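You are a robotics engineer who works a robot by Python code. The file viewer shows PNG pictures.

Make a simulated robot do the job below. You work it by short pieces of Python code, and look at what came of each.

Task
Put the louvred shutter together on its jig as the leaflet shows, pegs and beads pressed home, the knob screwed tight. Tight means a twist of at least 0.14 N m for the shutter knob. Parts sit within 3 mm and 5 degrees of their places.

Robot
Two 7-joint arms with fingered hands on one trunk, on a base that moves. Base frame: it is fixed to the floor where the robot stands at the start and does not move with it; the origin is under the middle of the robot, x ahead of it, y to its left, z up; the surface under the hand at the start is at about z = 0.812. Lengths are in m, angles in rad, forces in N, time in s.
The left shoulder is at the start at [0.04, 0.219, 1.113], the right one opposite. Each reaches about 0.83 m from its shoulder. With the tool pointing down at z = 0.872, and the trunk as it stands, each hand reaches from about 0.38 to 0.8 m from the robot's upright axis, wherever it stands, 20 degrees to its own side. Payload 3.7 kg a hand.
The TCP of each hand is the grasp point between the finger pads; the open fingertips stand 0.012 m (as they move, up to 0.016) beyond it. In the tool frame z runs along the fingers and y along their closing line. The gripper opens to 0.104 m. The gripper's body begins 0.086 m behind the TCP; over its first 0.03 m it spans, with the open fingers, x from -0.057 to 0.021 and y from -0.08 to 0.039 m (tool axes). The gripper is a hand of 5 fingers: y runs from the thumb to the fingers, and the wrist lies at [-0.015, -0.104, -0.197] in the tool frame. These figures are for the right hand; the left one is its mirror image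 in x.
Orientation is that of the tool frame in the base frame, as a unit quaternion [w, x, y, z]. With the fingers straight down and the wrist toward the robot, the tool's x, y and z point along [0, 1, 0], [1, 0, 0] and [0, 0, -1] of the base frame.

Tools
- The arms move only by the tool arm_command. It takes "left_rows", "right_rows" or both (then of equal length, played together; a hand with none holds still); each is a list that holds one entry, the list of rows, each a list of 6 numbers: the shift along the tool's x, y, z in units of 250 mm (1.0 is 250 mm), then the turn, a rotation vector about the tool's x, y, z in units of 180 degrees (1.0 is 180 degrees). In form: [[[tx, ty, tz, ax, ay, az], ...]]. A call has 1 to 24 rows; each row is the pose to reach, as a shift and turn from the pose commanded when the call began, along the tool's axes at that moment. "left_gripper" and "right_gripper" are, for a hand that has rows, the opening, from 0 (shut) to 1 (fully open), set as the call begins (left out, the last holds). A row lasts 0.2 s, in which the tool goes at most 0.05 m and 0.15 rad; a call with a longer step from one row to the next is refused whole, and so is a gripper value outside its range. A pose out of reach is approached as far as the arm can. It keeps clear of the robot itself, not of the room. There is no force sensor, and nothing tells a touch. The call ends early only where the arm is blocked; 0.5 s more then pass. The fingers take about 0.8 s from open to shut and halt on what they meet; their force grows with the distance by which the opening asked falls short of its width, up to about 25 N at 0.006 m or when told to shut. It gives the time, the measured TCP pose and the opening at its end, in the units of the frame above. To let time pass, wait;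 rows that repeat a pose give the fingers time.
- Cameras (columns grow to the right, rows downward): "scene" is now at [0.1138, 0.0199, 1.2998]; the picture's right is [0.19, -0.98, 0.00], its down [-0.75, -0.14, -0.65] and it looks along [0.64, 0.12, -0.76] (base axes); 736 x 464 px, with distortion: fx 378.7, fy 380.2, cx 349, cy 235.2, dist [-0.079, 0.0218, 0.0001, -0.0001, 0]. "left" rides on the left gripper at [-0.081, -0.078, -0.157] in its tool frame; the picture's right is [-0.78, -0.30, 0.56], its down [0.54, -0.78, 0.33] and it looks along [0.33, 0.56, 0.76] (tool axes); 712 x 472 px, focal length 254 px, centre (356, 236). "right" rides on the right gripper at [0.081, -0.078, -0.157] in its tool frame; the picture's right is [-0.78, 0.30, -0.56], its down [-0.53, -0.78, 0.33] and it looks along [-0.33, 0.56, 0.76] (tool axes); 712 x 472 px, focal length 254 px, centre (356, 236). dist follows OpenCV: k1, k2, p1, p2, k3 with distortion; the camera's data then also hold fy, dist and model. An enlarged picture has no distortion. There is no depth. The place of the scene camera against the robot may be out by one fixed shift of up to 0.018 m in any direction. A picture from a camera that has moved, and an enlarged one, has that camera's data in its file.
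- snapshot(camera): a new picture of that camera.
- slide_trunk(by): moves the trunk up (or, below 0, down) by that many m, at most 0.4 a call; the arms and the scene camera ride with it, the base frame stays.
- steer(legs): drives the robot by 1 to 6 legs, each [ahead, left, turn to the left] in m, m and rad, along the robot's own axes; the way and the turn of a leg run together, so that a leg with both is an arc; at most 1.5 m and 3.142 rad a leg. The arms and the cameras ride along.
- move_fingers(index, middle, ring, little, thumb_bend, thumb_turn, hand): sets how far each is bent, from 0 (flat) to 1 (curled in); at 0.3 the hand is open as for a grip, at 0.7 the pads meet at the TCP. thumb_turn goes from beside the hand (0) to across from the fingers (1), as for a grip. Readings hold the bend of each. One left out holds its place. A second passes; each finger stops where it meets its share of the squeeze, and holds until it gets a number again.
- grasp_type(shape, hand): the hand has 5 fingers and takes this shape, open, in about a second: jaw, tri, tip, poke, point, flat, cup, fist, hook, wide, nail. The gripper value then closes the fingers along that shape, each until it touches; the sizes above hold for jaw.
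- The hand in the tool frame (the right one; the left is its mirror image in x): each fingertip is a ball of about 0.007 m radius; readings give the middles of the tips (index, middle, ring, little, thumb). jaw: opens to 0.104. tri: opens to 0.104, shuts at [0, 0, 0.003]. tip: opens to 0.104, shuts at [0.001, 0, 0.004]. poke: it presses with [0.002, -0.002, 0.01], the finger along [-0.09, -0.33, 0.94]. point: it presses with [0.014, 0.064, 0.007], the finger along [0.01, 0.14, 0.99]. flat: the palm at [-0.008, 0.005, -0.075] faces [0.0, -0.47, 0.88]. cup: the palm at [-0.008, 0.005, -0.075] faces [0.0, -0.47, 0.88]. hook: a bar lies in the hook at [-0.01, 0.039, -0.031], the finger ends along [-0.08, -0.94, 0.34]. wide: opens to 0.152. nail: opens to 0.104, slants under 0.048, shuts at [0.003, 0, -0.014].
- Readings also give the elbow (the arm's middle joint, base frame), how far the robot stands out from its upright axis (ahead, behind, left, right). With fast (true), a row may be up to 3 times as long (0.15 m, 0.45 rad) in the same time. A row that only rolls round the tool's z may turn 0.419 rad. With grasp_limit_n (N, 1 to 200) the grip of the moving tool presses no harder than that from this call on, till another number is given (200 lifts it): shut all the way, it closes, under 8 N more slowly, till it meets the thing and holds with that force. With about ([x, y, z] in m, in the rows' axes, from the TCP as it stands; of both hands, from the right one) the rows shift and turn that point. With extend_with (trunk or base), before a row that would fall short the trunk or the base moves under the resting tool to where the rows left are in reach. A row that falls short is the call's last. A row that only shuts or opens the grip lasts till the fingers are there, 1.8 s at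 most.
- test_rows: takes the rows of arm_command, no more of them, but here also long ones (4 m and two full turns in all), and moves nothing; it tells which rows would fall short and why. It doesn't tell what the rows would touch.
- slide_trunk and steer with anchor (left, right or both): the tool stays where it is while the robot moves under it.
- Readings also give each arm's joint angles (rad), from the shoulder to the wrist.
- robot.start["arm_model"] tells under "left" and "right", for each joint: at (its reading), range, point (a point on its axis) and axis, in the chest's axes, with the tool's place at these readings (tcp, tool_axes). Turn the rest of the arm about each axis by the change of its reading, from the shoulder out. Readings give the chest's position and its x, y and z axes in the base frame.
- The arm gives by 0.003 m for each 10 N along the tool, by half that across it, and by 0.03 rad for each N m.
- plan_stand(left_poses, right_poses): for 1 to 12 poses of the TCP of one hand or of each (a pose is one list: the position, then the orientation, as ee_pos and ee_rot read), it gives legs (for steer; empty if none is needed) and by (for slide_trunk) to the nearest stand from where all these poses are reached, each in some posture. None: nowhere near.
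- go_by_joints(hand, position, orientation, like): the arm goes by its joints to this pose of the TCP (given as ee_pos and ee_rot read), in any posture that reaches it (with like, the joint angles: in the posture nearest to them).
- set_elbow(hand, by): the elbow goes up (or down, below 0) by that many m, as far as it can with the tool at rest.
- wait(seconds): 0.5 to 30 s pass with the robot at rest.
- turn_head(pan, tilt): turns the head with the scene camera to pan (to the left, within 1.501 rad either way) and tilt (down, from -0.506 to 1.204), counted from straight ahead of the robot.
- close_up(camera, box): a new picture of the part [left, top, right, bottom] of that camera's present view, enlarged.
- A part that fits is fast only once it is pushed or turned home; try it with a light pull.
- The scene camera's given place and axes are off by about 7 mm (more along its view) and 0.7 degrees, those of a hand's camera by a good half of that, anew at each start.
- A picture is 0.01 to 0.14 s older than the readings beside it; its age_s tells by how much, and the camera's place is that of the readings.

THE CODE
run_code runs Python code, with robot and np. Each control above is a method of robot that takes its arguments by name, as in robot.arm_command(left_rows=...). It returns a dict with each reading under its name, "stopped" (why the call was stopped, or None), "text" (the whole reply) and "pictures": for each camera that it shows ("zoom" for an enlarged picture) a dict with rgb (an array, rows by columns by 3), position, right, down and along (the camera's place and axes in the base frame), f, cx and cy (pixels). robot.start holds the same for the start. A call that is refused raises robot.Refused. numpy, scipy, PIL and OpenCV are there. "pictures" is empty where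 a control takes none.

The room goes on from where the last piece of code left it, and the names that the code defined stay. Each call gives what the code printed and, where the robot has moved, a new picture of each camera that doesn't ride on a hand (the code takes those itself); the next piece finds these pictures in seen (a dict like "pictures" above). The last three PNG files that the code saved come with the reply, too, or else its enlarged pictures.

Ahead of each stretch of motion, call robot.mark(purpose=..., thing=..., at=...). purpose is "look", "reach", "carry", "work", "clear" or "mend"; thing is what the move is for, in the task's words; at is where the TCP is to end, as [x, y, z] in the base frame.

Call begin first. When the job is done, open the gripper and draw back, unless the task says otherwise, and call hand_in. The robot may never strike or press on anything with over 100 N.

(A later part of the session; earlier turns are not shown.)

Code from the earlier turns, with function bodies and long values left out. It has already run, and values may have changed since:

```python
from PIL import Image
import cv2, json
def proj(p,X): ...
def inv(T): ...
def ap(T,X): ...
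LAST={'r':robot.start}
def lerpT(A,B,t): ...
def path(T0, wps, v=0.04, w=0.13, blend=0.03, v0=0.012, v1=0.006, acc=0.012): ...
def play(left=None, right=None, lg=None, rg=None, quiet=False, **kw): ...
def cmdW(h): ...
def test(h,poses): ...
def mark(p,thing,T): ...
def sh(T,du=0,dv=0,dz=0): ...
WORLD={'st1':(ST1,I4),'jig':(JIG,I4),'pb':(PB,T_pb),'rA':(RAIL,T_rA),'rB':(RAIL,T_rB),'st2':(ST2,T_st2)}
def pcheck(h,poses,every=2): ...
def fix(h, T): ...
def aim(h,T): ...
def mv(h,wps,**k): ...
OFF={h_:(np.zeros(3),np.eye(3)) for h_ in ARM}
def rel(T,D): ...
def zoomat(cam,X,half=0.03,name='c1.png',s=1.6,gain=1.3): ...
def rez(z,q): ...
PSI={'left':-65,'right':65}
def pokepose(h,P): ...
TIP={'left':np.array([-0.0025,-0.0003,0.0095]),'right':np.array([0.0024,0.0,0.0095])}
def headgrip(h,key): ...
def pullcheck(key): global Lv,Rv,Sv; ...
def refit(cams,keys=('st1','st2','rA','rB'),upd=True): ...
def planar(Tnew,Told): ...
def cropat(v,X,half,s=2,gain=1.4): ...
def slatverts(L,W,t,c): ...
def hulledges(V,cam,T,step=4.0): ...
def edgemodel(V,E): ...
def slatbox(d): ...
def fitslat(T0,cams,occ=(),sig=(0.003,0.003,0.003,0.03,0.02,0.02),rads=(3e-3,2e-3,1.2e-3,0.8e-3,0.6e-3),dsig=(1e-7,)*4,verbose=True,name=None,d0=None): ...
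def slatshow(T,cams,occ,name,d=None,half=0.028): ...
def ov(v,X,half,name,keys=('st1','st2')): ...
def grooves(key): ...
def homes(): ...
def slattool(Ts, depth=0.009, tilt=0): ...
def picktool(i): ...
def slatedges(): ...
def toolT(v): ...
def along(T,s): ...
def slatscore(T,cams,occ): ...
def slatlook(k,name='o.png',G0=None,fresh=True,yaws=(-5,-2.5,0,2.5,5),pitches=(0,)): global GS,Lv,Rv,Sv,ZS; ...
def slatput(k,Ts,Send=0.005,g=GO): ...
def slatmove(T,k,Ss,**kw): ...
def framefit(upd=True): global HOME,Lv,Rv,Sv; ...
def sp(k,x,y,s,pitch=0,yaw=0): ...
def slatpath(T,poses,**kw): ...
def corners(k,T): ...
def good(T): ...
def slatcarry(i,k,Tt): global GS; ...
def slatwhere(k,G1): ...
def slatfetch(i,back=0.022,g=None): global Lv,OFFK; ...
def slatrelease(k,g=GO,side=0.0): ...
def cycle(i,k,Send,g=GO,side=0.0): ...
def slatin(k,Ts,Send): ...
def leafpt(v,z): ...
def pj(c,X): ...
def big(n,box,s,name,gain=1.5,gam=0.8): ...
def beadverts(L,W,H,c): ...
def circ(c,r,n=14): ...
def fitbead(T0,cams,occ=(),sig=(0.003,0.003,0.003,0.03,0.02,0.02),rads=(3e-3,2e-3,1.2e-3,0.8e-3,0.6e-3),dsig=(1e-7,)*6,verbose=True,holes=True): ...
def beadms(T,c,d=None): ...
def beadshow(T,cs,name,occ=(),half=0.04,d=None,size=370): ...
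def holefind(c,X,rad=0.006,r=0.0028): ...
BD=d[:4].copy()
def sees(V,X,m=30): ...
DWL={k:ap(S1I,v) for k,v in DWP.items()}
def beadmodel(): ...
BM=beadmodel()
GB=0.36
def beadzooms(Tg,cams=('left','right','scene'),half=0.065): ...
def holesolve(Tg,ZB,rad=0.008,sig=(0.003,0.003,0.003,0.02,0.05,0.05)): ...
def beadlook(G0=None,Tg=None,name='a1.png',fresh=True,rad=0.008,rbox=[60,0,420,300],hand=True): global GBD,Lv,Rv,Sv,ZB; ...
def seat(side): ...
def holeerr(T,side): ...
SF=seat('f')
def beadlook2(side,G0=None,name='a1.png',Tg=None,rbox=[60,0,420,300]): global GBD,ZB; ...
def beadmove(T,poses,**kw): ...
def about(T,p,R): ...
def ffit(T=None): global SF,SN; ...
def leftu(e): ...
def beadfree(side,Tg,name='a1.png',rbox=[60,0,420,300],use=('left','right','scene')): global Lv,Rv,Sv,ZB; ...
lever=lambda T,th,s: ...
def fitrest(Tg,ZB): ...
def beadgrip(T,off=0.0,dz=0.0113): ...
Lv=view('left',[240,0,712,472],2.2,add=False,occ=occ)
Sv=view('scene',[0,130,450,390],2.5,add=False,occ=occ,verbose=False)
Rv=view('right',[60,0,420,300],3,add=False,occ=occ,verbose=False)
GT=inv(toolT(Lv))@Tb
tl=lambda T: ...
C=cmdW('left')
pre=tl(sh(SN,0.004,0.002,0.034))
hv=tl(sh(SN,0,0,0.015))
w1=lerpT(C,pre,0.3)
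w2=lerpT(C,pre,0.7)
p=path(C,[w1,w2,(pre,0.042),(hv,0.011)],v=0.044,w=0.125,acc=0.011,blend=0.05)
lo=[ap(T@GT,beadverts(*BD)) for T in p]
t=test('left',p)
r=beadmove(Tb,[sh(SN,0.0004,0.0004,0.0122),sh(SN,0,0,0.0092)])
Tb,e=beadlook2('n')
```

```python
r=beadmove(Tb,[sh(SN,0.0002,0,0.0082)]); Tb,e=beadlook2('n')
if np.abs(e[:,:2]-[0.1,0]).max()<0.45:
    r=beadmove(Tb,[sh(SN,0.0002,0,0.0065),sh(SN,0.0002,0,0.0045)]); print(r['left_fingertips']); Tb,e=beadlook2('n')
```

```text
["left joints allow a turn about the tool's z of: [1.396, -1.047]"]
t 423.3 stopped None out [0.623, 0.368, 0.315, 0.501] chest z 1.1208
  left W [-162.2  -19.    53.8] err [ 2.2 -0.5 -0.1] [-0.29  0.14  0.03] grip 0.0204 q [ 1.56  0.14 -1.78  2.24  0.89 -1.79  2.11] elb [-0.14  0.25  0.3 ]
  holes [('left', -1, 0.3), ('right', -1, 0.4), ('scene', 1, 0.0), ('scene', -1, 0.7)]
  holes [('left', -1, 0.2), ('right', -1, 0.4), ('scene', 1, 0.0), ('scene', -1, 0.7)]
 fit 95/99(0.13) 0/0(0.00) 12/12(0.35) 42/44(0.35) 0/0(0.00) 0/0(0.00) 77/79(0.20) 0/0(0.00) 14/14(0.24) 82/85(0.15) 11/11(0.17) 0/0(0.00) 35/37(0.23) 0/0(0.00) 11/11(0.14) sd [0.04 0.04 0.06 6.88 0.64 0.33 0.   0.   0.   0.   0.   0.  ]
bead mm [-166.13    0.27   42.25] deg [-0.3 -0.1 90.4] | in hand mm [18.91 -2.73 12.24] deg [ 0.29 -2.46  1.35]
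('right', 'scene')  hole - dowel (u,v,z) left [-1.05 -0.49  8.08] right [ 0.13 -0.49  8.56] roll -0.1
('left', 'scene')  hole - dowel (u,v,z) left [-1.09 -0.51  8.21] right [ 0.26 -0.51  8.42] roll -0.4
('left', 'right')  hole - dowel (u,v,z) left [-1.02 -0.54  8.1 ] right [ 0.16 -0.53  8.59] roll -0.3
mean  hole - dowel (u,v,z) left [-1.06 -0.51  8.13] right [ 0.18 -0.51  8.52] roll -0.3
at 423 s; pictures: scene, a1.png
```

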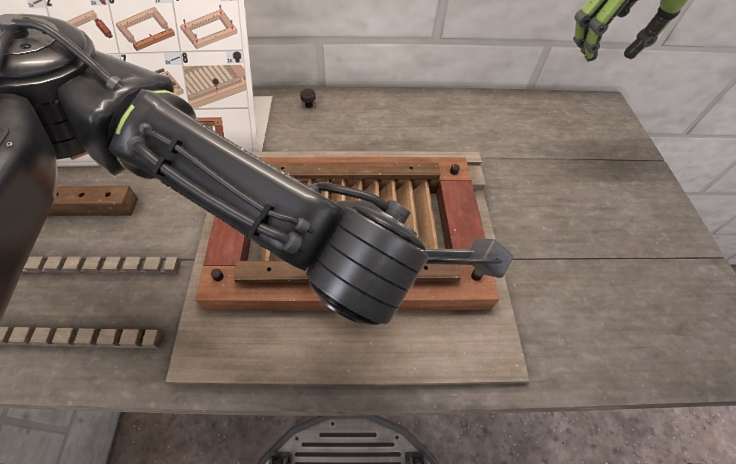

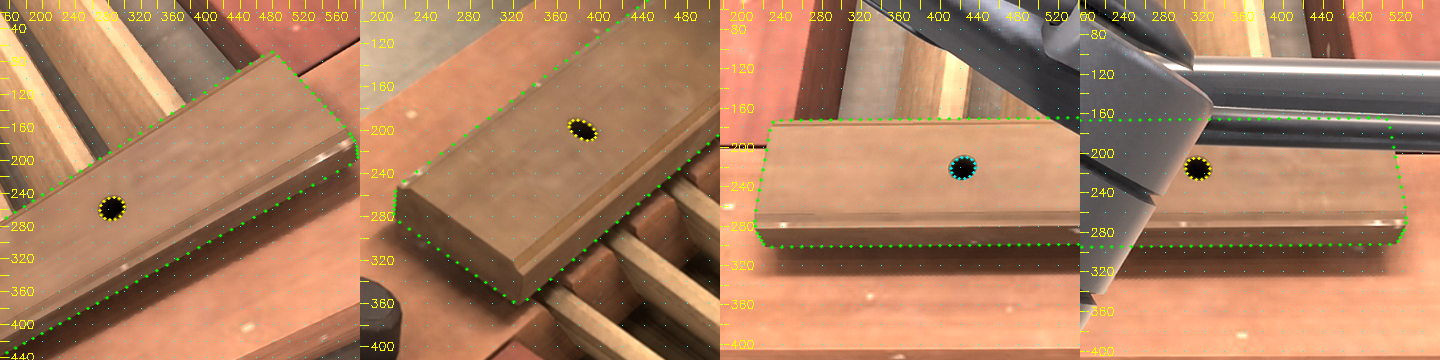

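```python
r=beadmove(Tb,[sh(SN,0.0002,0,0.0090)]*2); Tb,e=beadlook2('n')
```

```text
["left joints allow a turn about the tool's z of: [1.396, -1.047]"]
t 424.1 stopped None out [0.623, 0.368, 0.315, 0.501] chest z 1.1208
  left W [-163.5  -18.2   54.4] err [ 0.3 -0.2 -0.1] [ 0.03  0.06 -0.02] grip 0.0202 q [ 1.56  0.14 -1.78  2.24  0.89 -1.79  2.1 ] elb [-0.14  0.25  0.3 ]
  holes [('left', -1, 0.3), ('right', -1, 0.3), ('scene', 1, 0.0), ('scene', -1, 0.7)]
  holes [('left', -1, 0.3), ('right', -1, 0.3), ('scene', 1, 0.0), ('scene', -1, 0.8)]
 fit 91/99(0.12) 0/0(0.00) 12/12(0.41) 42/45(0.32) 0/0(0.00) 0/0(0.00) 79/79(0.18) 0/0(0.00) 14/14(0.33) 82/87(0.13) 11/11(0.25) 0/0(0.00) 38/38(0.16) 0/0(0.00) 10/10(0.09) sd [0.04 0.04 0.06 6.76 0.61 0.32 0.   0.   0.   0.   0.   0.  ]
bead mm [-165.4     1.41   42.14] deg [ 0.16 -0.31 90.08] | in hand mm [18.91 -2.72 12.26] deg [ 0.35 -2.43  1.34]
('right', 'scene')  hole - dowel (u,v,z) left [0.26 0.68 8.72] right [0.32 0.68 7.73] roll -0.0
('left', 'scene')  hole - dowel (u,v,z) left [0.17 0.63 8.92] right [0.36 0.64 7.66] roll -0.2
('left', 'right')  hole - dowel (u,v,z) left [0.28 0.6  8.7 ] right [0.32 0.6  7.72] roll -0.2
mean  hole - dowel (u,v,z) left [0.24 0.64 8.78] right [0.34 0.64 7.7 ] roll -0.1
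at 424 s; pictures: scene, a1.png
```

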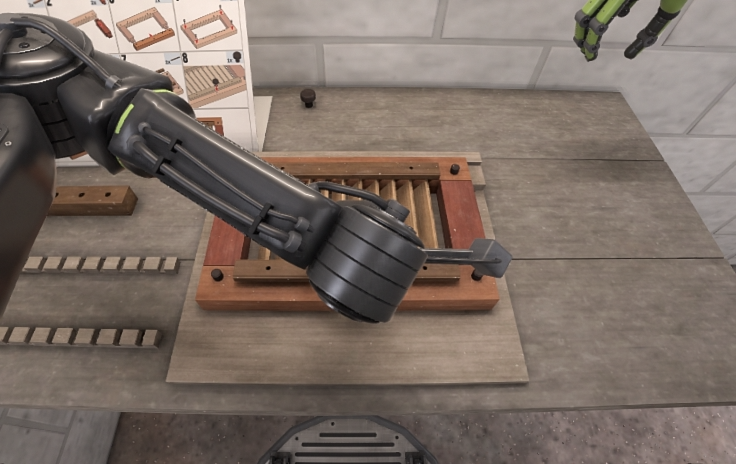

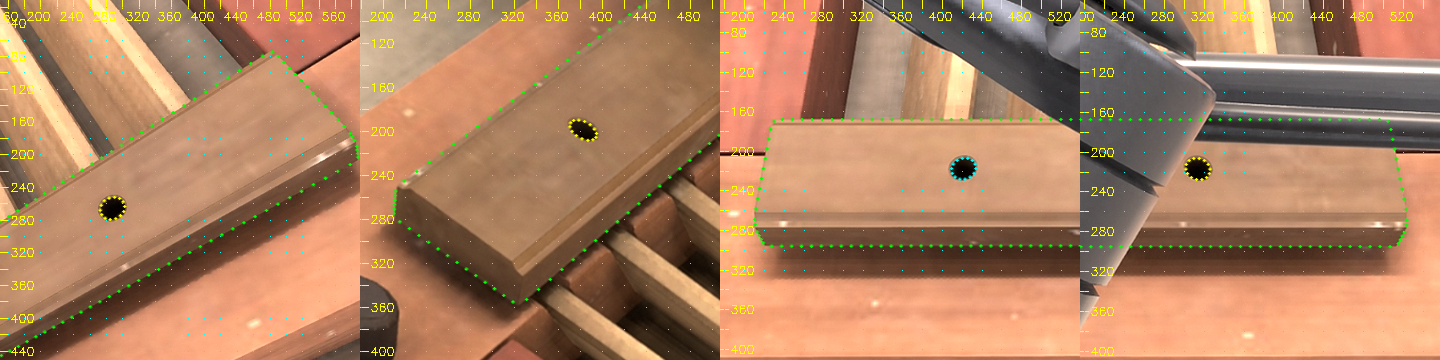

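```python
C=cmdW('left'); r=play(left=[sh(C,0,-0.0004,-0.0013),sh(C,0.0001,-0.0005,-0.003),sh(C,0.0001,-0.0005,-0.0047)]); print(r['left_fingertips']); Tb,e=beadlook2('n')
```

```text
["left joints allow a turn about the tool's z of: [1.396, -1.047]"]
t 424.9 stopped None out [0.622, 0.368, 0.315, 0.501] chest z 1.1208
  left W [-164.2  -18.2   49.5] err [-0.6  0.3 -0.3] [ 0.03  0.06 -0.02] grip 0.0202 q [ 1.56  0.14 -1.8   2.23  0.88 -1.79  2.1 ] elb [-0.14  0.25  0.3 ]
[[-0.0099, 0.0161, 0.0043], [0.0081, 0.0163, 0.0038], [0.0255, -0.0049, -0.0646], [0.0372, -0.0061, -0.0693], [0.0006, -0.0205, 0.0038]]
  holes [('left', -1, 0.3), ('right', -1, 0.6), ('scene', 1, 0.0), ('scene', -1, 0.5)]
  holes [('left', -1, 0.3), ('right', -1, 0.6), ('scene', 1, 0.0), ('scene', -1, 0.5)]
 fit 97/99(0.10) 0/0(0.00) 13/14(0.50) 41/44(0.39) 0/0(0.00) 0/0(0.00) 78/79(0.28) 0/0(0.00) 14/14(0.29) 80/84(0.13) 14/14(0.33) 0/0(0.00) 37/38(0.34) 0/0(0.00) 13/13(0.13) sd [0.04 0.04 0.06 6.58 0.63 0.33 0.   0.   0.   0.   0.   0.  ]
bead mm [-165.55    0.93   37.93] deg [ 0.   -0.16 90.05] | in hand mm [18.78 -2.73 12.21] deg [ 0.36 -2.59  1.34]
('right', 'scene')  hole - dowel (u,v,z) left [0.17 0.16 4.16] right [0.16 0.16 3.93] roll -0.2
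('left', 'scene')  hole - dowel (u,v,z) left [0.07 0.16 4.31] right [0.14 0.17 3.81] roll -0.1
('left', 'right')  hole - dowel (u,v,z) left [0.19 0.13 4.06] right [0.13 0.13 3.84] roll -0.4
mean  hole - dowel (u,v,z) left [0.14 0.15 4.18] right [0.14 0.15 3.86] roll -0.2
at 425 s; pictures: scene, a1.png
```

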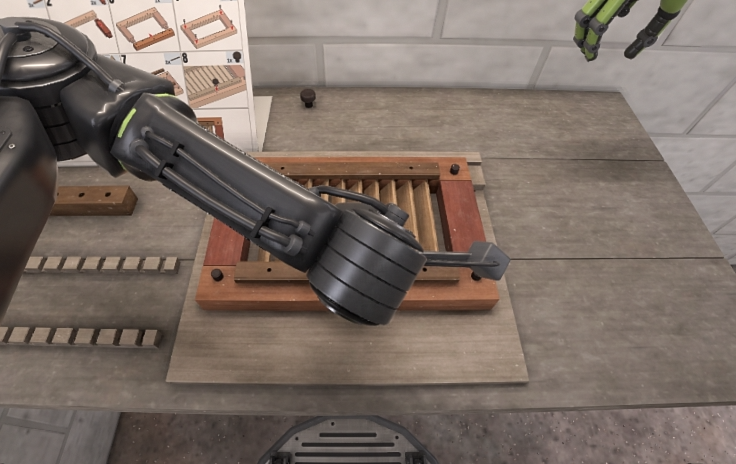

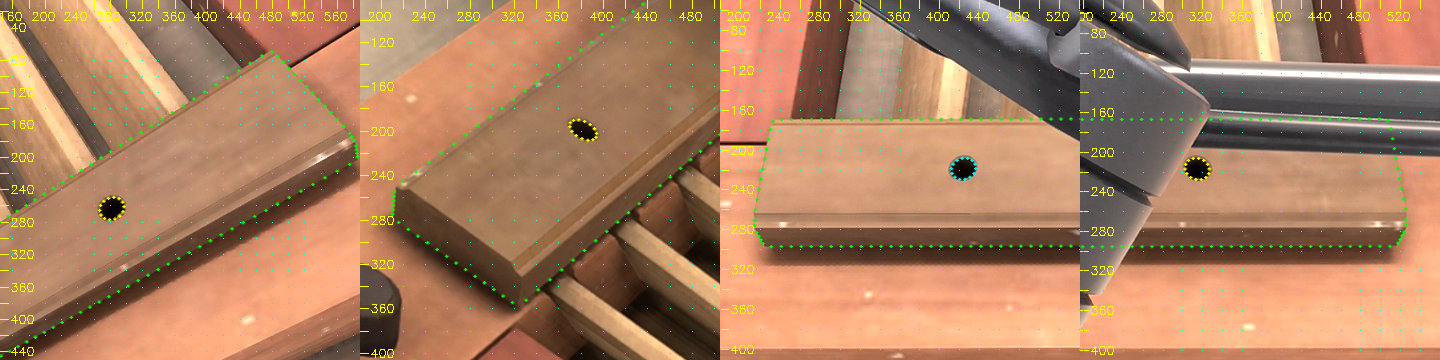

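```python
C=cmdW('left'); r=play(left=[sh(C,0,0,-0.0013)],quiet=True)
print(TIP,PSI); PSI['left']=-40
ZT=0.0339+BD[2]
def dpt(k,dz=0): X=ap(WORLD['st1'][1],DWL[k]); return np.array([X[0],X[1],ZT+dz])
OFF['left']=(np.array([0.0003,0.0,0.0005]),np.eye(3))
E=aim('left',pokepose('left',dpt('nl',0.030))); C=cmdW('left')
p=path(sh(C,0,0,0.001),[(sh(C,0,0,0.032),0.02),E],v=0.04,w=0.14,v0=0.008,v1=0.012)
pcheck('left',p,1); t=test('left',p); assert t.startswith('every row'),t
mark('clear','bead',E)
r=play(left=[sh(C,0,0,0.001)]*2,lg=GB,quiet=True); r=play(left=p)
r=robot.grasp_type(shape='poke',hand='left'); LAST['r']=r; print(r['left_fingertips'])
Tn,e=beadfree('n',sh(SN,0,0,0.002)); WORLD['bn']=(BM,Tn)
```

```text
{'left': array([-0.0025, -0.0003,  0.0095]), 'right': array([0.0024, 0.    , 0.0095])} {'left': -65, 'right': 65}
0 [-0.164 -0.019  0.058] D 0.302 e 0.0002 sw 96 [ 1.57  0.15 -1.77  2.24  0.91 -1.79  2.1 ] sw 90..160 elbow v max 0.248
1 [-0.164 -0.017  0.077] D 0.297 e 0.0000 sw 96 [ 1.6   0.17 -1.73  2.26  0.95 -1.8   2.07] sw 90..170 elbow v max 0.252
2 [-0.164  0.     0.081] D 0.276 e 0.0000 sw 97 [ 1.62  0.27 -1.74  2.34  0.92 -1.72  1.97] sw 80..170 elbow v max 0.285
3 [-0.164  0.022  0.082] D 0.254 e 0.0000 sw 98 [ 1.64  0.4  -1.76  2.42  0.87 -1.6   1.83] sw 70..170 elbow v max 0.328
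4 [-0.164  0.044  0.083] D 0.242 e 0.0036 sw 101 [ 1.71  0.54 -1.83  2.46  0.85 -1.42  1.68] sw 60..160 elbow v max 0.372
5 [-0.164  0.066  0.083] D 0.242 e 0.0121 sw 109 [ 1.88  0.64 -2.01  2.46  0.87 -1.14  1.55] 
6 [-0.164  0.084  0.084] D 0.242 e 0.0144 sw 116 [ 2.04  0.72 -2.2   2.46  0.87 -0.9   1.44] 
7 [-0.164  0.096  0.084] D 0.242 e 0.0134 sw 120 [ 2.15  0.75 -2.33  2.46  0.86 -0.74  1.36] 
8 [-0.164  0.103  0.084] D 0.242 e 0.0122 sw 123 [ 2.21  0.75 -2.41  2.46  0.85 -0.66  1.33] 
["left joints allow a turn about the tool's z of: [4.014, 0.0]"]
t 428.5 stopped None out [0.622, 0.367, 0.538, 0.5] chest z 1.1242
  left W [-161.7  102.7   84.7] err [1.9 0.1 0.3] [-0.19 -0.19  0.06] grip 0.0378 q [ 1.72  0.97 -1.87  2.51  0.92 -1.01  1.05] elb [-0.26  0.47  0.33]
[[-0.0016, 0.0055, 0.0046], [0.0087, -0.0033, -0.042], [0.025, -0.0073, -0.0515], [0.0387, -0.0087, -0.0546], [-0.0107, 0.0007, -0.0399]]
  holes [('left', 1, 0.1), ('left', -1, 0.2), ('right', 1, 0.1), ('right', -1, 1.0), ('scene', 1, 0.3), ('scene', -1, 1.3)]
  holes [('left', 1, 0.1), ('left', -1, 0.2), ('right', 1, 0.1), ('right', -1, 1.0), ('scene', 1, 0.3), ('scene', -1, 1.3)]
 fit 84/95(0.24) 12/14(0.37) 0/0(0.00) 103/113(0.24) 0/0(0.00) 14/14(0.51) 88/97(0.34) 14/14(0.33) 0/0(0.00) 72/84(0.40) 0/0(0.00) 12/14(0.58) 93/101(0.23) 12/14(0.32) 0/0(0.00) 111/113(0.25) 0/0(0.00) 11/14(0.27) sd [0.05 0.03 0.04 5.29 0.44 0.24 0.   0.   0.   0.   0.   0.  ]
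('right', 'scene')  hole - dowel (u,v,z) left [0.07 0.09 1.8 ] right [0.04 0.09 1.82] roll -0.2
('left', 'scene')  hole - dowel (u,v,z) left [0.16 0.13 1.67] right [0.09 0.13 1.72] roll -0.5
('left', 'right')  hole - dowel (u,v,z) left [0.09 0.11 1.78] right [0.04 0.11 1.76] roll -0.5
all  hole - dowel (u,v,z) left [0.09 0.11 1.79] right [0.04 0.11 1.78] roll -0.4
at 430 s; pictures: scene, a1.png
```

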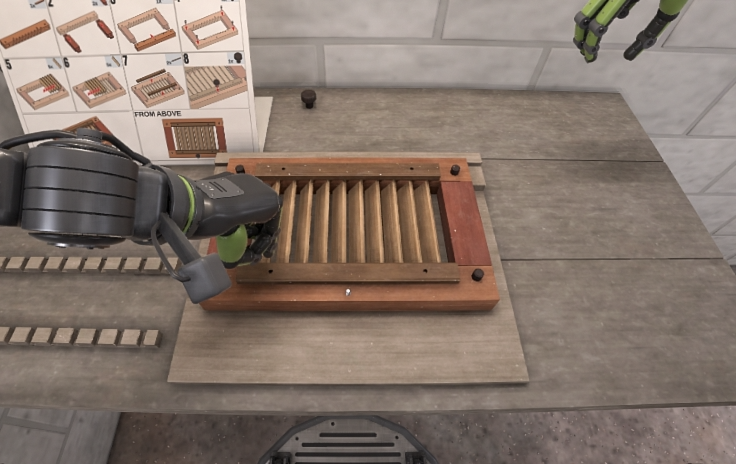

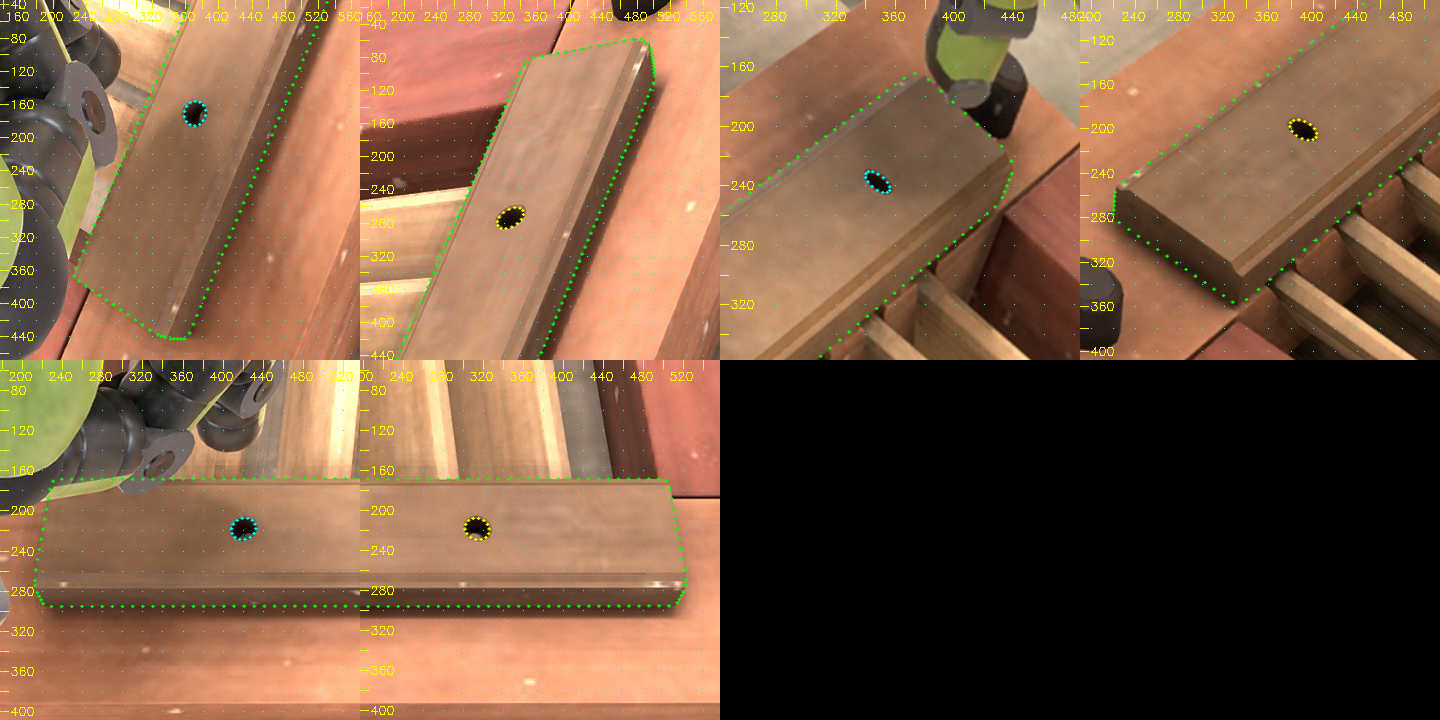

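```python
s_=robot.snapshot(camera='left'); print({k:v for k,v in s_.items() if k.startswith('left')}); print(r['left_bend'],r['left_grip_width'])
Tt=toolT(Lv); print(rel(Tt,pokepose('left',dpt('nl',0.030))))
ims=[]
for V_ in (Lv,Rv,Sv):
    z=rez(zoomat(V_['cam'],Tt[:3,3],0.03,None),V_); a=(z['rgb']*1.5).clip(0,255).astype(np.uint8).copy()
    for P,col in ((r['left_fingertips'][0],(0,255,0)),(TIP['left']-[0,0,0.007],(255,0,0))):
        X=ap(Tt,P); cv2.circle(a,tuple(proj(z,X).round().astype(int).tolist()),int(0.007*z['f']/np.linalg.norm(X-z['position'])),col,1)
    ims.append(cv2.resize(a,(500,330)))
Image.fromarray(np.hstack(ims)).save('a1.png')
```

```text
{}
[0.66, 0.9, 0.93, 0.92, 1.0, 0.94] 0.0
off mm [1.2  1.6  1.28] deg [-0.24 -0.19  0.04]
at 430 s; pictures: a1.png
```

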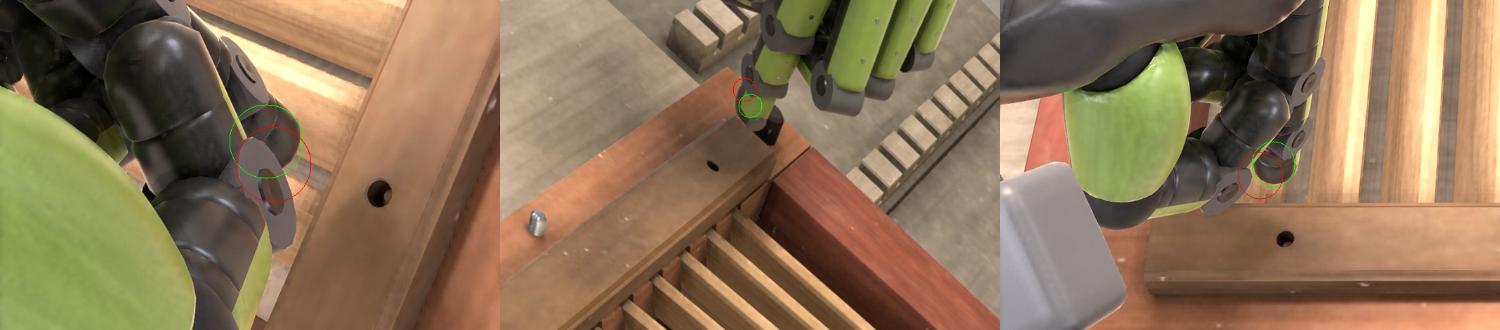

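```python
fix('left',Tt); OFF['left']=(OFF['left'][0],np.eye(3))
mark('work','bead',pokepose('left',dpt('nl')))
r=mv('left',[pokepose('left',dpt('nl',0.013))],g=0.0,lim=25,v=0.012); print(r['left_fingertips'],r['left_bend'])
```

```text
offset [-0.9 -1.6 -0.8] [ 0.24  0.19 -0.04]
["left joints allow a turn about the tool's z of: [4.014, 0.0]"]
t 430.9 stopped None out [0.622, 0.367, 0.536, 0.5] chest z 1.1242
  left W [-164.2  101.4   64.5] err [ 0.6  0.3 -1.6] [-0.37 -0.01  0.06] grip 0.0 q [ 1.65  0.96 -1.89  2.51  0.82 -1.    1.08] elb [-0.26  0.47  0.32]
[[-0.0014, 0.001, 0.0025], [0.0082, -0.0037, -0.0471], [0.0255, -0.007, -0.0552], [0.0368, -0.0069, -0.0617], [-0.0059, -0.0027, -0.0409]] [0.71, 0.93, 0.95, 0.96, 1.0, 1.0]
at 431 s; pictures: scene
```

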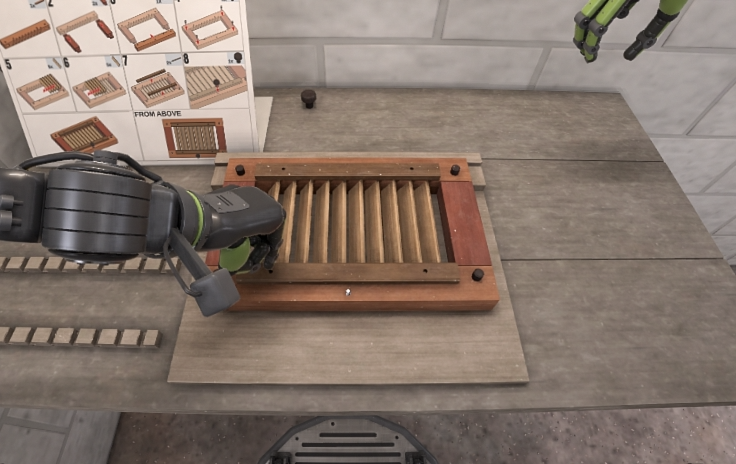

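```python
def presspath(k,depth=0.010): return [aim('left',pokepose('left',dpt(k,z))) for z in (0.005,0.0005,-0.0035,-0.007,-depth)]
r=play(left=presspath('nl')); print(r['left_fingertips'][0])
WORLD.pop('bn',None); Tn,e=beadfree('n',sh(SN,0,0,0.001)); WORLD['bn']=(BM,Tn)
```

```text
["left joints allow a turn about the tool's z of: [4.014, 0.0]"]
t 432.4 stopped None out [0.622, 0.368, 0.535, 0.501] chest z 1.1237
  left W [-161.6  100.2   53.4] err [ 3.2 -0.8 10.3] [-0.41 -0.63 -0.1 ] grip 0.0 q [ 1.6   0.96 -1.9   2.49  0.75 -0.99  1.09] elb [-0.26  0.47  0.31]
[-0.0024, -0.0032, 0.0019]
  holes [('left', -1, 0.3), ('right', -1, 0.8), ('scene', -1, 1.5)]
  holes [('left', -1, 0.3), ('right', 1, 0.0), ('right', -1, 0.8), ('scene', -1, 1.5)]
 fit 57/65(0.28) 0/1(1.22) 0/0(0.00) 113/118(0.16) 0/0(0.00) 14/14(0.66) 86/94(0.23) 1/1(0.36) 0/0(0.00) 98/98(0.46) 0/0(0.00) 14/14(0.37) 77/81(0.26) 0/1(1.80) 0/0(0.00) 111/117(0.23) 0/0(0.00) 12/14(0.15) sd [0.05 0.03 0.04 5.2  0.46 0.25 0.   0.   0.   0.   0.   0.  ]
('right', 'scene')  hole - dowel (u,v,z) left [ 0.09 -0.3   0.49] right [ 0.27 -0.3   0.69] roll -0.4
('left', 'scene')  hole - dowel (u,v,z) left [ 0.07 -0.25  0.55] right [ 0.36 -0.25  0.56] roll -0.6
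('left', 'right')  hole - dowel (u,v,z) left [ 0.1  -0.24  0.48] right [ 0.29 -0.24  0.66] roll -0.7
all  hole - dowel (u,v,z) left [ 0.09 -0.24  0.48] right [ 0.29 -0.24  0.67] roll -0.5
at 432 s; pictures: scene, a1.png
```

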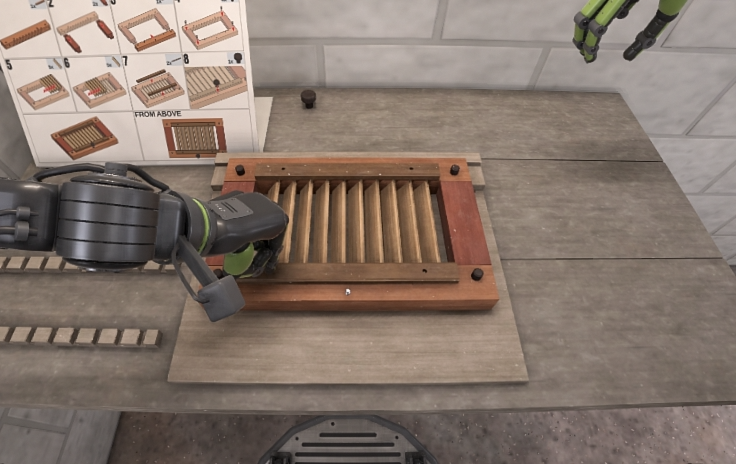

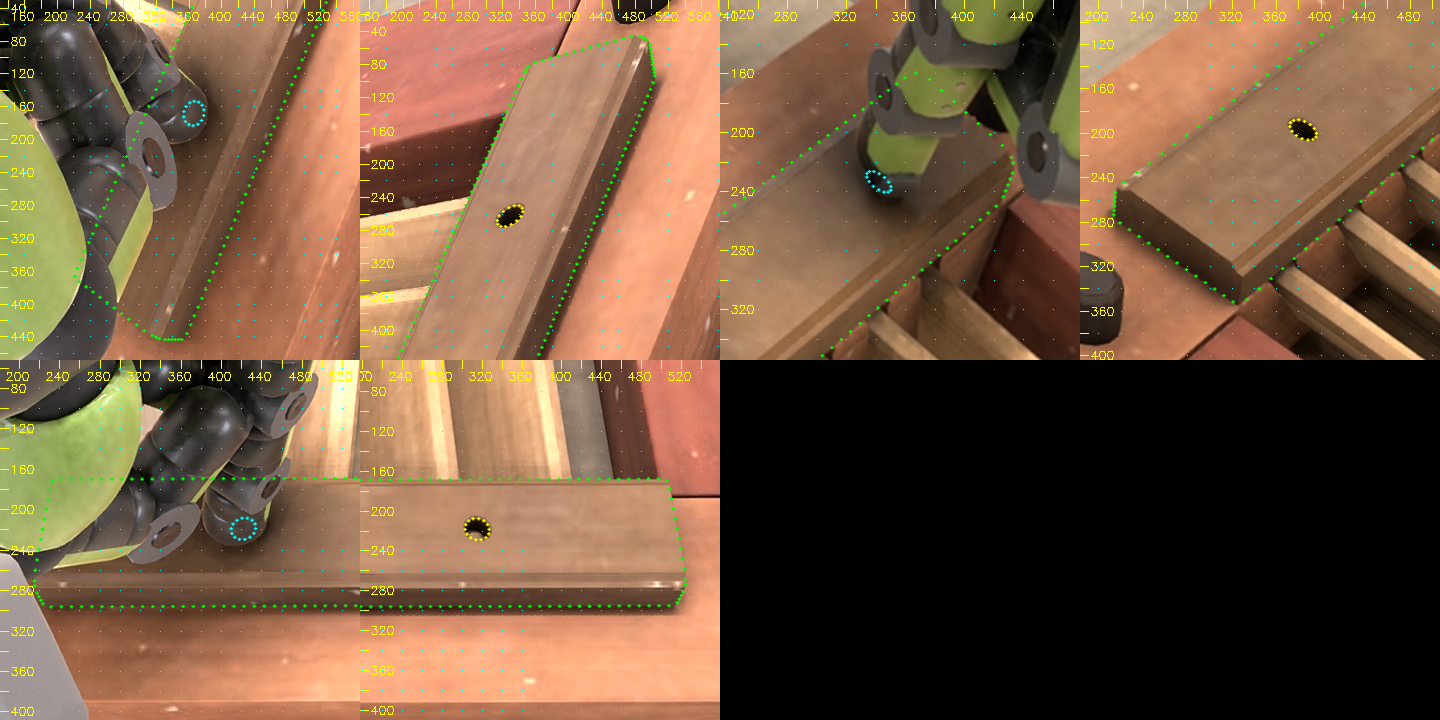

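```python
z=zoomat('right',ap(Tn,[-0.135,0,0]),0.02,'a1.png',s=1.4,gain=1.7); z=zoomat('scene',ap(Tn,[-0.135,0,0]),0.02,'a2.png',s=1.4,gain=1.7); z=zoomat('left',ap(Tn,[0.06,0.0136,0]),0.02,'a3.png',s=1.4,gain=1.7)
```

```text
at 432 s; pictures: a1.png, a2.png, a3.png
```

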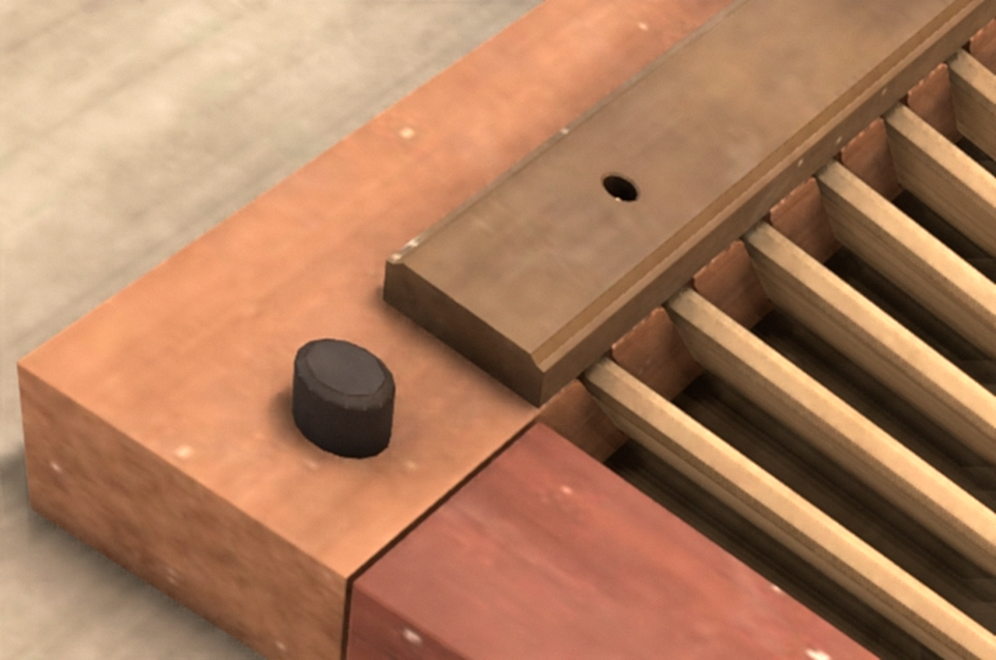

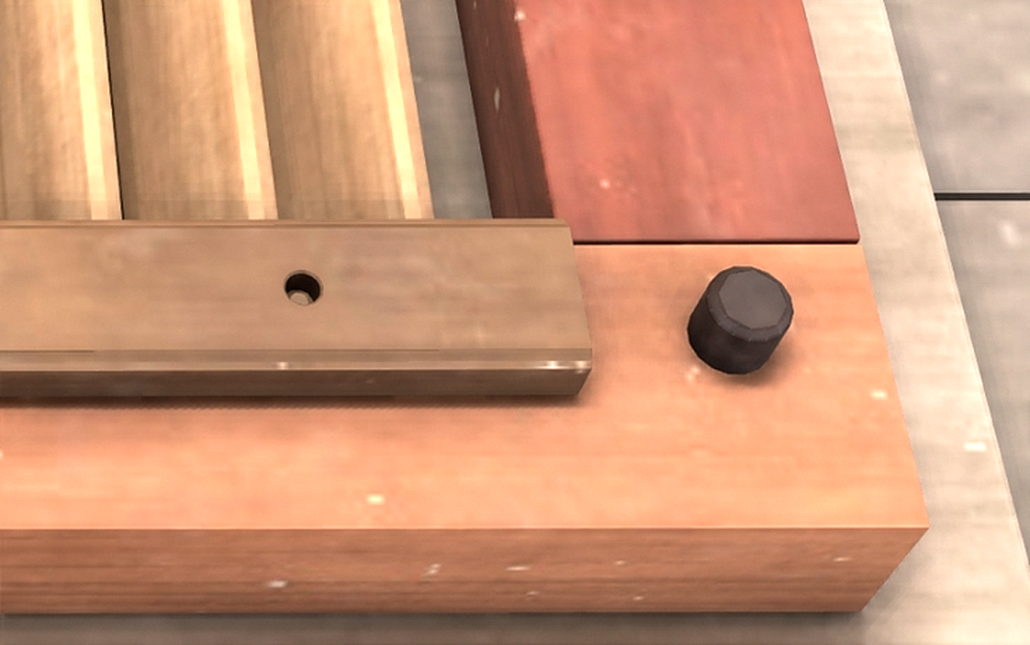

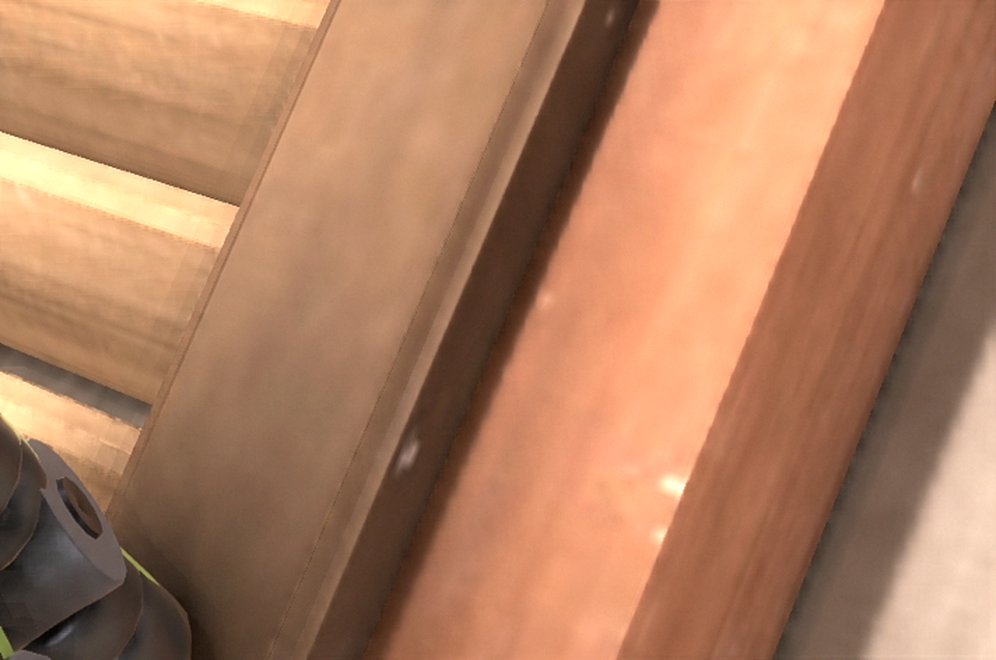

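```python
r=play(left=[aim('left',pokepose('left',dpt('nl',z))) for z in (-0.012,-0.0135)]); print(r['left_fingertips'][0])
WORLD.pop('bn',None); Tn,e=beadfree('n',Tn,name=None); WORLD['bn']=(BM,Tn)
```

```text
["left joints allow a turn about the tool's z of: [0.524, -0.175]"]
t 433.3 stopped None out [0.621, 0.368, 0.535, 0.5] chest z 1.1238
  left W [-161.5  100.    53.3] err [ 3.4 -1.1 13.7] [-0.59 -0.81 -0.1 ] grip 0.0 q [ 1.6   0.95 -1.89  2.48  0.75 -0.99  1.09] elb [-0.26  0.47  0.31]
[-0.0024, -0.0032, 0.0019]
  holes [('left', -1, 0.3), ('right', -1, 1.0), ('scene', -1, 1.6)]
  holes [('left', -1, 0.3), ('right', -1, 1.0), ('scene', -1, 1.6)]
 fit 64/66(0.16) 1/1(0.99) 0/0(0.00) 105/117(0.17) 0/0(0.00) 14/14(0.45) 89/94(0.28) 0/0(0.00) 0/0(0.00) 95/97(0.44) 0/0(0.00) 14/14(0.46) 71/79(0.32) 1/2(1.19) 0/0(0.00) 103/114(0.29) 0/0(0.00) 12/14(0.19) sd [0.05 0.03 0.04 5.29 0.48 0.26 0.   0.   0.   0.   0.   0.  ]
('right', 'scene')  hole - dowel (u,v,z) left [ 0.08 -0.27  0.58] right [ 0.28 -0.27  0.65] roll -0.5
('left', 'scene')  hole - dowel (u,v,z) left [ 0.12 -0.18  0.44] right [ 0.32 -0.18  0.61] roll -0.7
('left', 'right')  hole - dowel (u,v,z) left [ 0.07 -0.23  0.51] right [ 0.3  -0.23  0.64] roll -0.7
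all  hole - dowel (u,v,z) left [ 0.07 -0.21  0.53] right [ 0.3  -0.2   0.64] roll -0.7
at 433 s; pictures: scene, 5130_zoom.png, 5133_zoom.png, 5136_zoom.png
```

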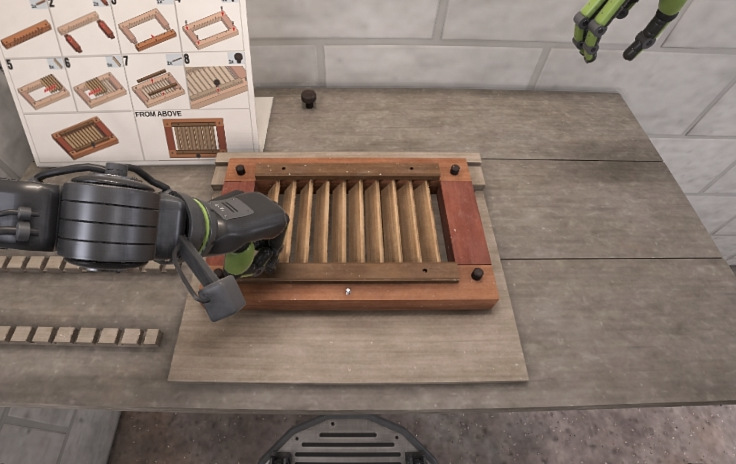

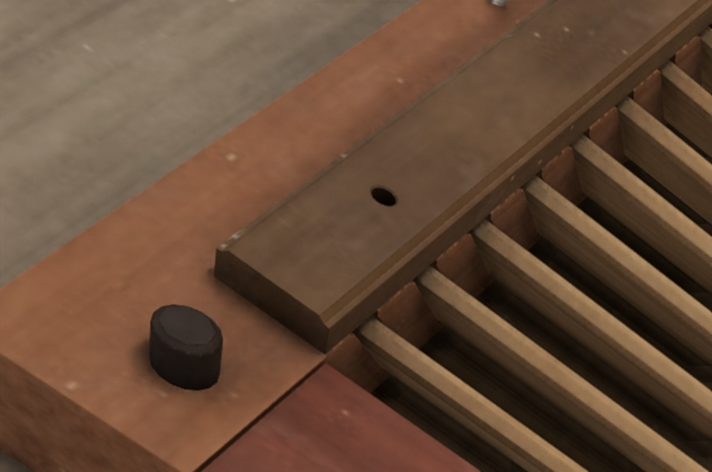

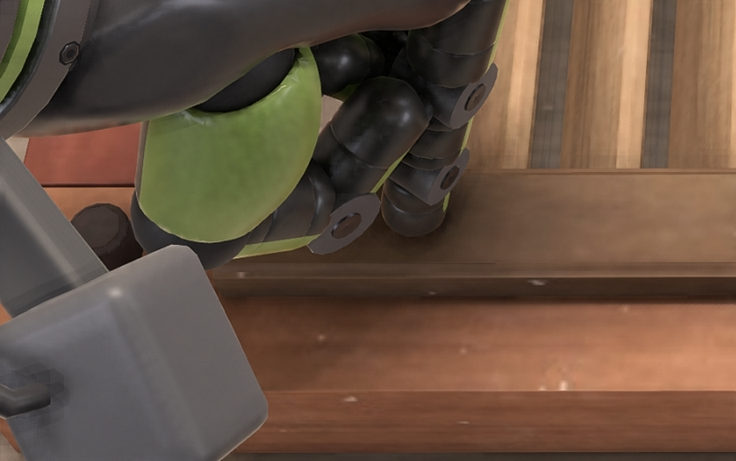

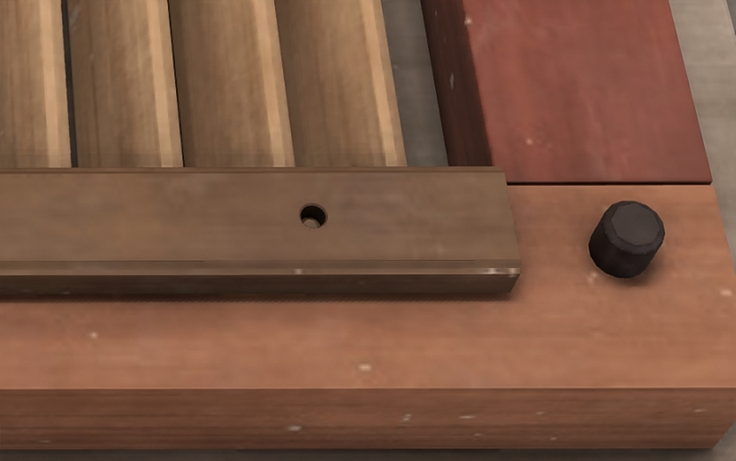

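```python
def hop(k0,k1,depth=0.010,h=0.02,psi=None):
    a=aim('left',pokepose('left',dpt(k0,h)))
    if psi is not None: PSI['left']=psi
    b=aim('left',pokepose('left',dpt(k1,h))); c=aim('left',pokepose('left',dpt(k1,0.003))); d=aim('left',pokepose('left',dpt(k1,-depth)))
    p=path(cmdW('left'),[(a,0.015),b,(c,0.012),(d,0.004)],v=0.047,w=0.14,v0=0.012,v1=0.006,acc=0.014,blend=0.015)
    mark('work','bead',pokepose('left',dpt(k1))); t=test('left',p); assert t.startswith('every row'),t
    print(len(p),[(T[:3,3]*1000).round().tolist() for T in p]); return play(left=p)
r=hop('nl','nr',psi=-50); print(r['left_fingertips'][0])
WORLD.pop('bn',None); Tn,e=beadfree('n',Tn); WORLD['bn']=(BM,Tn)
```

```text
11 [[-165.0, 101.0, 51.0], [-165.0, 99.0, 68.0], [-165.0, 72.0, 73.0], [-165.0, 30.0, 73.0], [-165.0, -16.0, 73.0], [-164.0, -59.0, 73.0], [-164.0, -89.0, 73.0], [-164.0, -100.0, 63.0], [-164.0, -100.0, 52.0], [-164.0, -100.0, 47.0], [-164.0, -100.0, 43.0]]
["left joints allow a turn about the tool's z of: [0.698, -1.92]"]
t 436.0 stopped None out [0.622, 0.372, 0.335, 0.501] chest z 1.1157
  left W [-160.8 -101.6   53.7] err [ 3.6 -2.  10.6] [-0.6  -0.5   0.15] grip 0.0 q [ 1.6   0.22 -1.79  2.12  0.85 -1.09  1.26] elb [-0.14  0.27  0.31]
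[-0.0024, -0.0032, 0.0019]
  holes [('scene', 1, 0.0)]
  holes [('scene', 1, 0.0)]
 fit 27/29(0.32) 5/5(0.82) 0/0(0.00) 106/112(0.26) 13/14(0.20) 0/0(0.00) 66/75(0.26) 0/0(0.00) 4/5(0.68) sd [0.08 0.12 0.21 8.97 1.76 0.94 0.   0.   0.   0.   0.   0.  ]
('right', 'scene')  hole - dowel (u,v,z) left [ 0.26 -0.18  0.85] right [-0.1  -0.18  0.7 ] roll -0.4
('left', 'scene')  hole - dowel (u,v,z) left [ 0.36 -0.12  0.68] right [-0.16 -0.12  0.84] roll -0.5
('left', 'right')  hole - dowel (u,v,z) left [ 0.21 -0.28  0.62] right [ 0.15 -0.28  0.39] roll -0.3
all  hole - dowel (u,v,z) left [ 0.28 -0.17  0.83] right [-0.03 -0.17  0.6 ] roll -0.5
at 436 s; pictures: scene, a1.png
```

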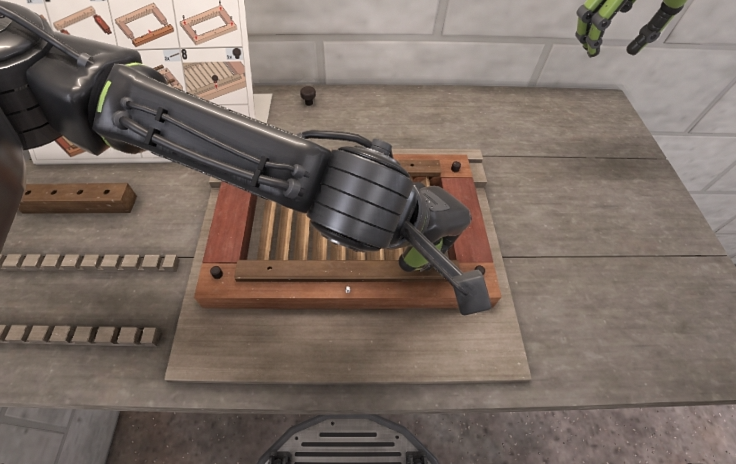

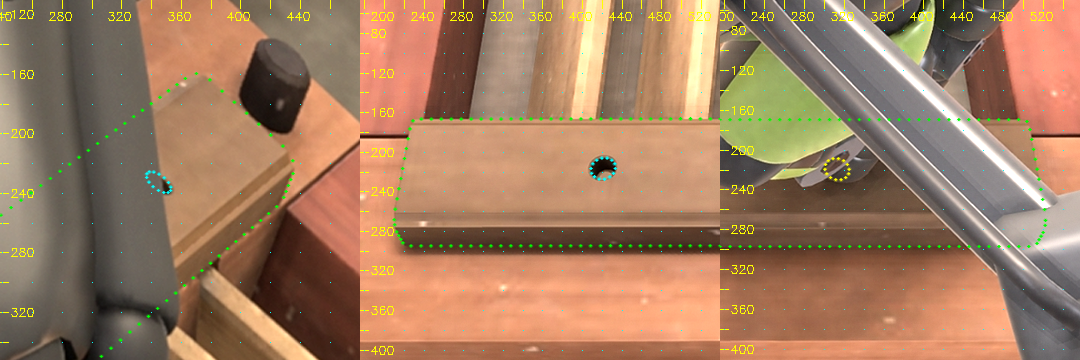

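```python
r=hop('nr','fr',depth=0.011,h=0.022,psi=-40); print(r['left_fingertips'][0])
Tf0=WORLD.pop('bf')[1]
try: Tf,e=beadfree('f',sh(SF,0,0,0.001),name='a1.png')
except Exception as ex: print(ex); Tf=Tf0
WORLD['bf']=(BM,Tf)
r=hop('fr','fl',depth=0.011,psi=-25); print(r['left_fingertips'][0])
WORLD.pop('bf'); Tf,e=beadfree('f',sh(SF,0,0,0.001),name='a2.png'); WORLD['bf']=(BM,Tf)
```

```text
11 [[-164.0, -100.0, 55.0], [-162.0, -100.0, 70.0], [-135.0, -100.0, 75.0], [-95.0, -99.0, 75.0], [-50.0, -99.0, 75.0], [-13.0, -99.0, 75.0], [12.0, -99.0, 73.0], [14.0, -99.0, 61.0], [14.0, -99.0, 50.0], [14.0, -99.0, 46.0], [14.0, -99.0, 42.0]]
["left joints allow a turn about the tool's z of: [1.571, -1.745]"]
t 438.6 stopped None out [0.622, 0.373, 0.318, 0.501] chest z 1.1153
  left W [  17.1 -102.    53.9] err [ 2.7 -3.1 11.7] [-0.73 -0.37  0.06] grip 0.0 q [ 1.59  0.18 -1.76  1.51  1.12 -0.88  0.85] elb [-0.14  0.26  0.31]
[-0.0024, -0.0032, 0.0019]
  holes [('scene', 1, 0.0)]
  holes [('scene', 1, 0.0)]
 fit 67/80(0.39) 0/0(0.00) 3/5(0.79) 105/107(0.13) 14/14(0.17) 0/0(0.00) 89/99(0.29) 0/0(0.00) 8/8(0.29) sd [0.07 0.18 0.19 4.77 1.95 1.7  0.   0.   0.   0.   0.   0.  ]
('right', 'scene')  hole - dowel (u,v,z) left [ 0.46 -0.15  0.87] right [ 0.12 -0.15  0.84] roll -1.2
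('left', 'scene')  hole - dowel (u,v,z) left [ 0.43 -0.17  0.91] right [-0.36 -0.17  1.31] roll -1.1
('left', 'right')  hole - dowel (u,v,z) left [ 0.34 -0.25  1.09] right [-0.16 -0.25  0.98] roll -1.0
all  hole - dowel (u,v,z) left [ 0.27 -0.2   1.07] right [-0.27 -0.2   1.2 ] roll -1.0
11 [[14.0, -99.0, 54.0], [14.0, -95.0, 70.0], [14.0, -65.0, 73.0], [14.0, -22.0, 73.0], [14.0, 24.0, 73.0], [14.0, 66.0, 73.0], [14.0, 95.0, 73.0], [14.0, 102.0, 62.0], [14.0, 102.0, 50.0], [14.0, 102.0, 46.0], [14.0, 102.0, 42.0]]
["left joints allow a turn about the tool's z of: [3.142, -2.443]"]
t 441.3 stopped None out [0.622, 0.374, 0.483, 0.5] chest z 1.1122
  left W [ 17.7 101.5  53.6] err [ 3.8 -0.5 11.5] [-0.43 -0.73  0.18] grip 0.0 q [ 1.64  0.72 -1.83  1.88  1.02 -0.9   0.96] elb [-0.21  0.42  0.31]
[-0.0024, -0.0032, 0.0019]
  holes [('left', -1, 0.3), ('right', -1, 0.1), ('scene', -1, 0.9)]
  holes [('left', -1, 0.3), ('right', -1, 0.1), ('scene', -1, 0.9)]
 fit 69/80(0.70) 3/6(1.07) 0/0(0.00) 102/112(0.43) 0/0(0.00) 6/14(1.32) 51/74(0.85) 4/8(1.13) 0/0(0.00) 58/72(0.41) 0/0(0.00) 8/14(1.06) 85/90(0.35) 10/11(0.56) 0/0(0.00) 97/108(0.49) 0/0(0.00) 14/14(0.11) sd [0.07 0.06 0.08 4.58 0.71 0.49 0.   0.   0.   0.   0.   0.  ]
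('right', 'scene')  hole - dowel (u,v,z) left [-0.23 -0.27  1.25] right [ 0.17 -0.27  1.14] roll -1.1
('left', 'scene')  hole - dowel (u,v,z) left [-0.55 -0.14  1.65] right [ 0.14 -0.14  1.07] roll -1.2
('left', 'right')  hole - dowel (u,v,z) left [-0.37 -0.36  1.3 ] right [ 0.19 -0.36  0.81] roll -0.6
all  hole - dowel (u,v,z) left [-0.34 -0.22  1.34] right [ 0.19 -0.22  0.96] roll -0.9
at 441 s; pictures: scene, a1.png, a2.png
```

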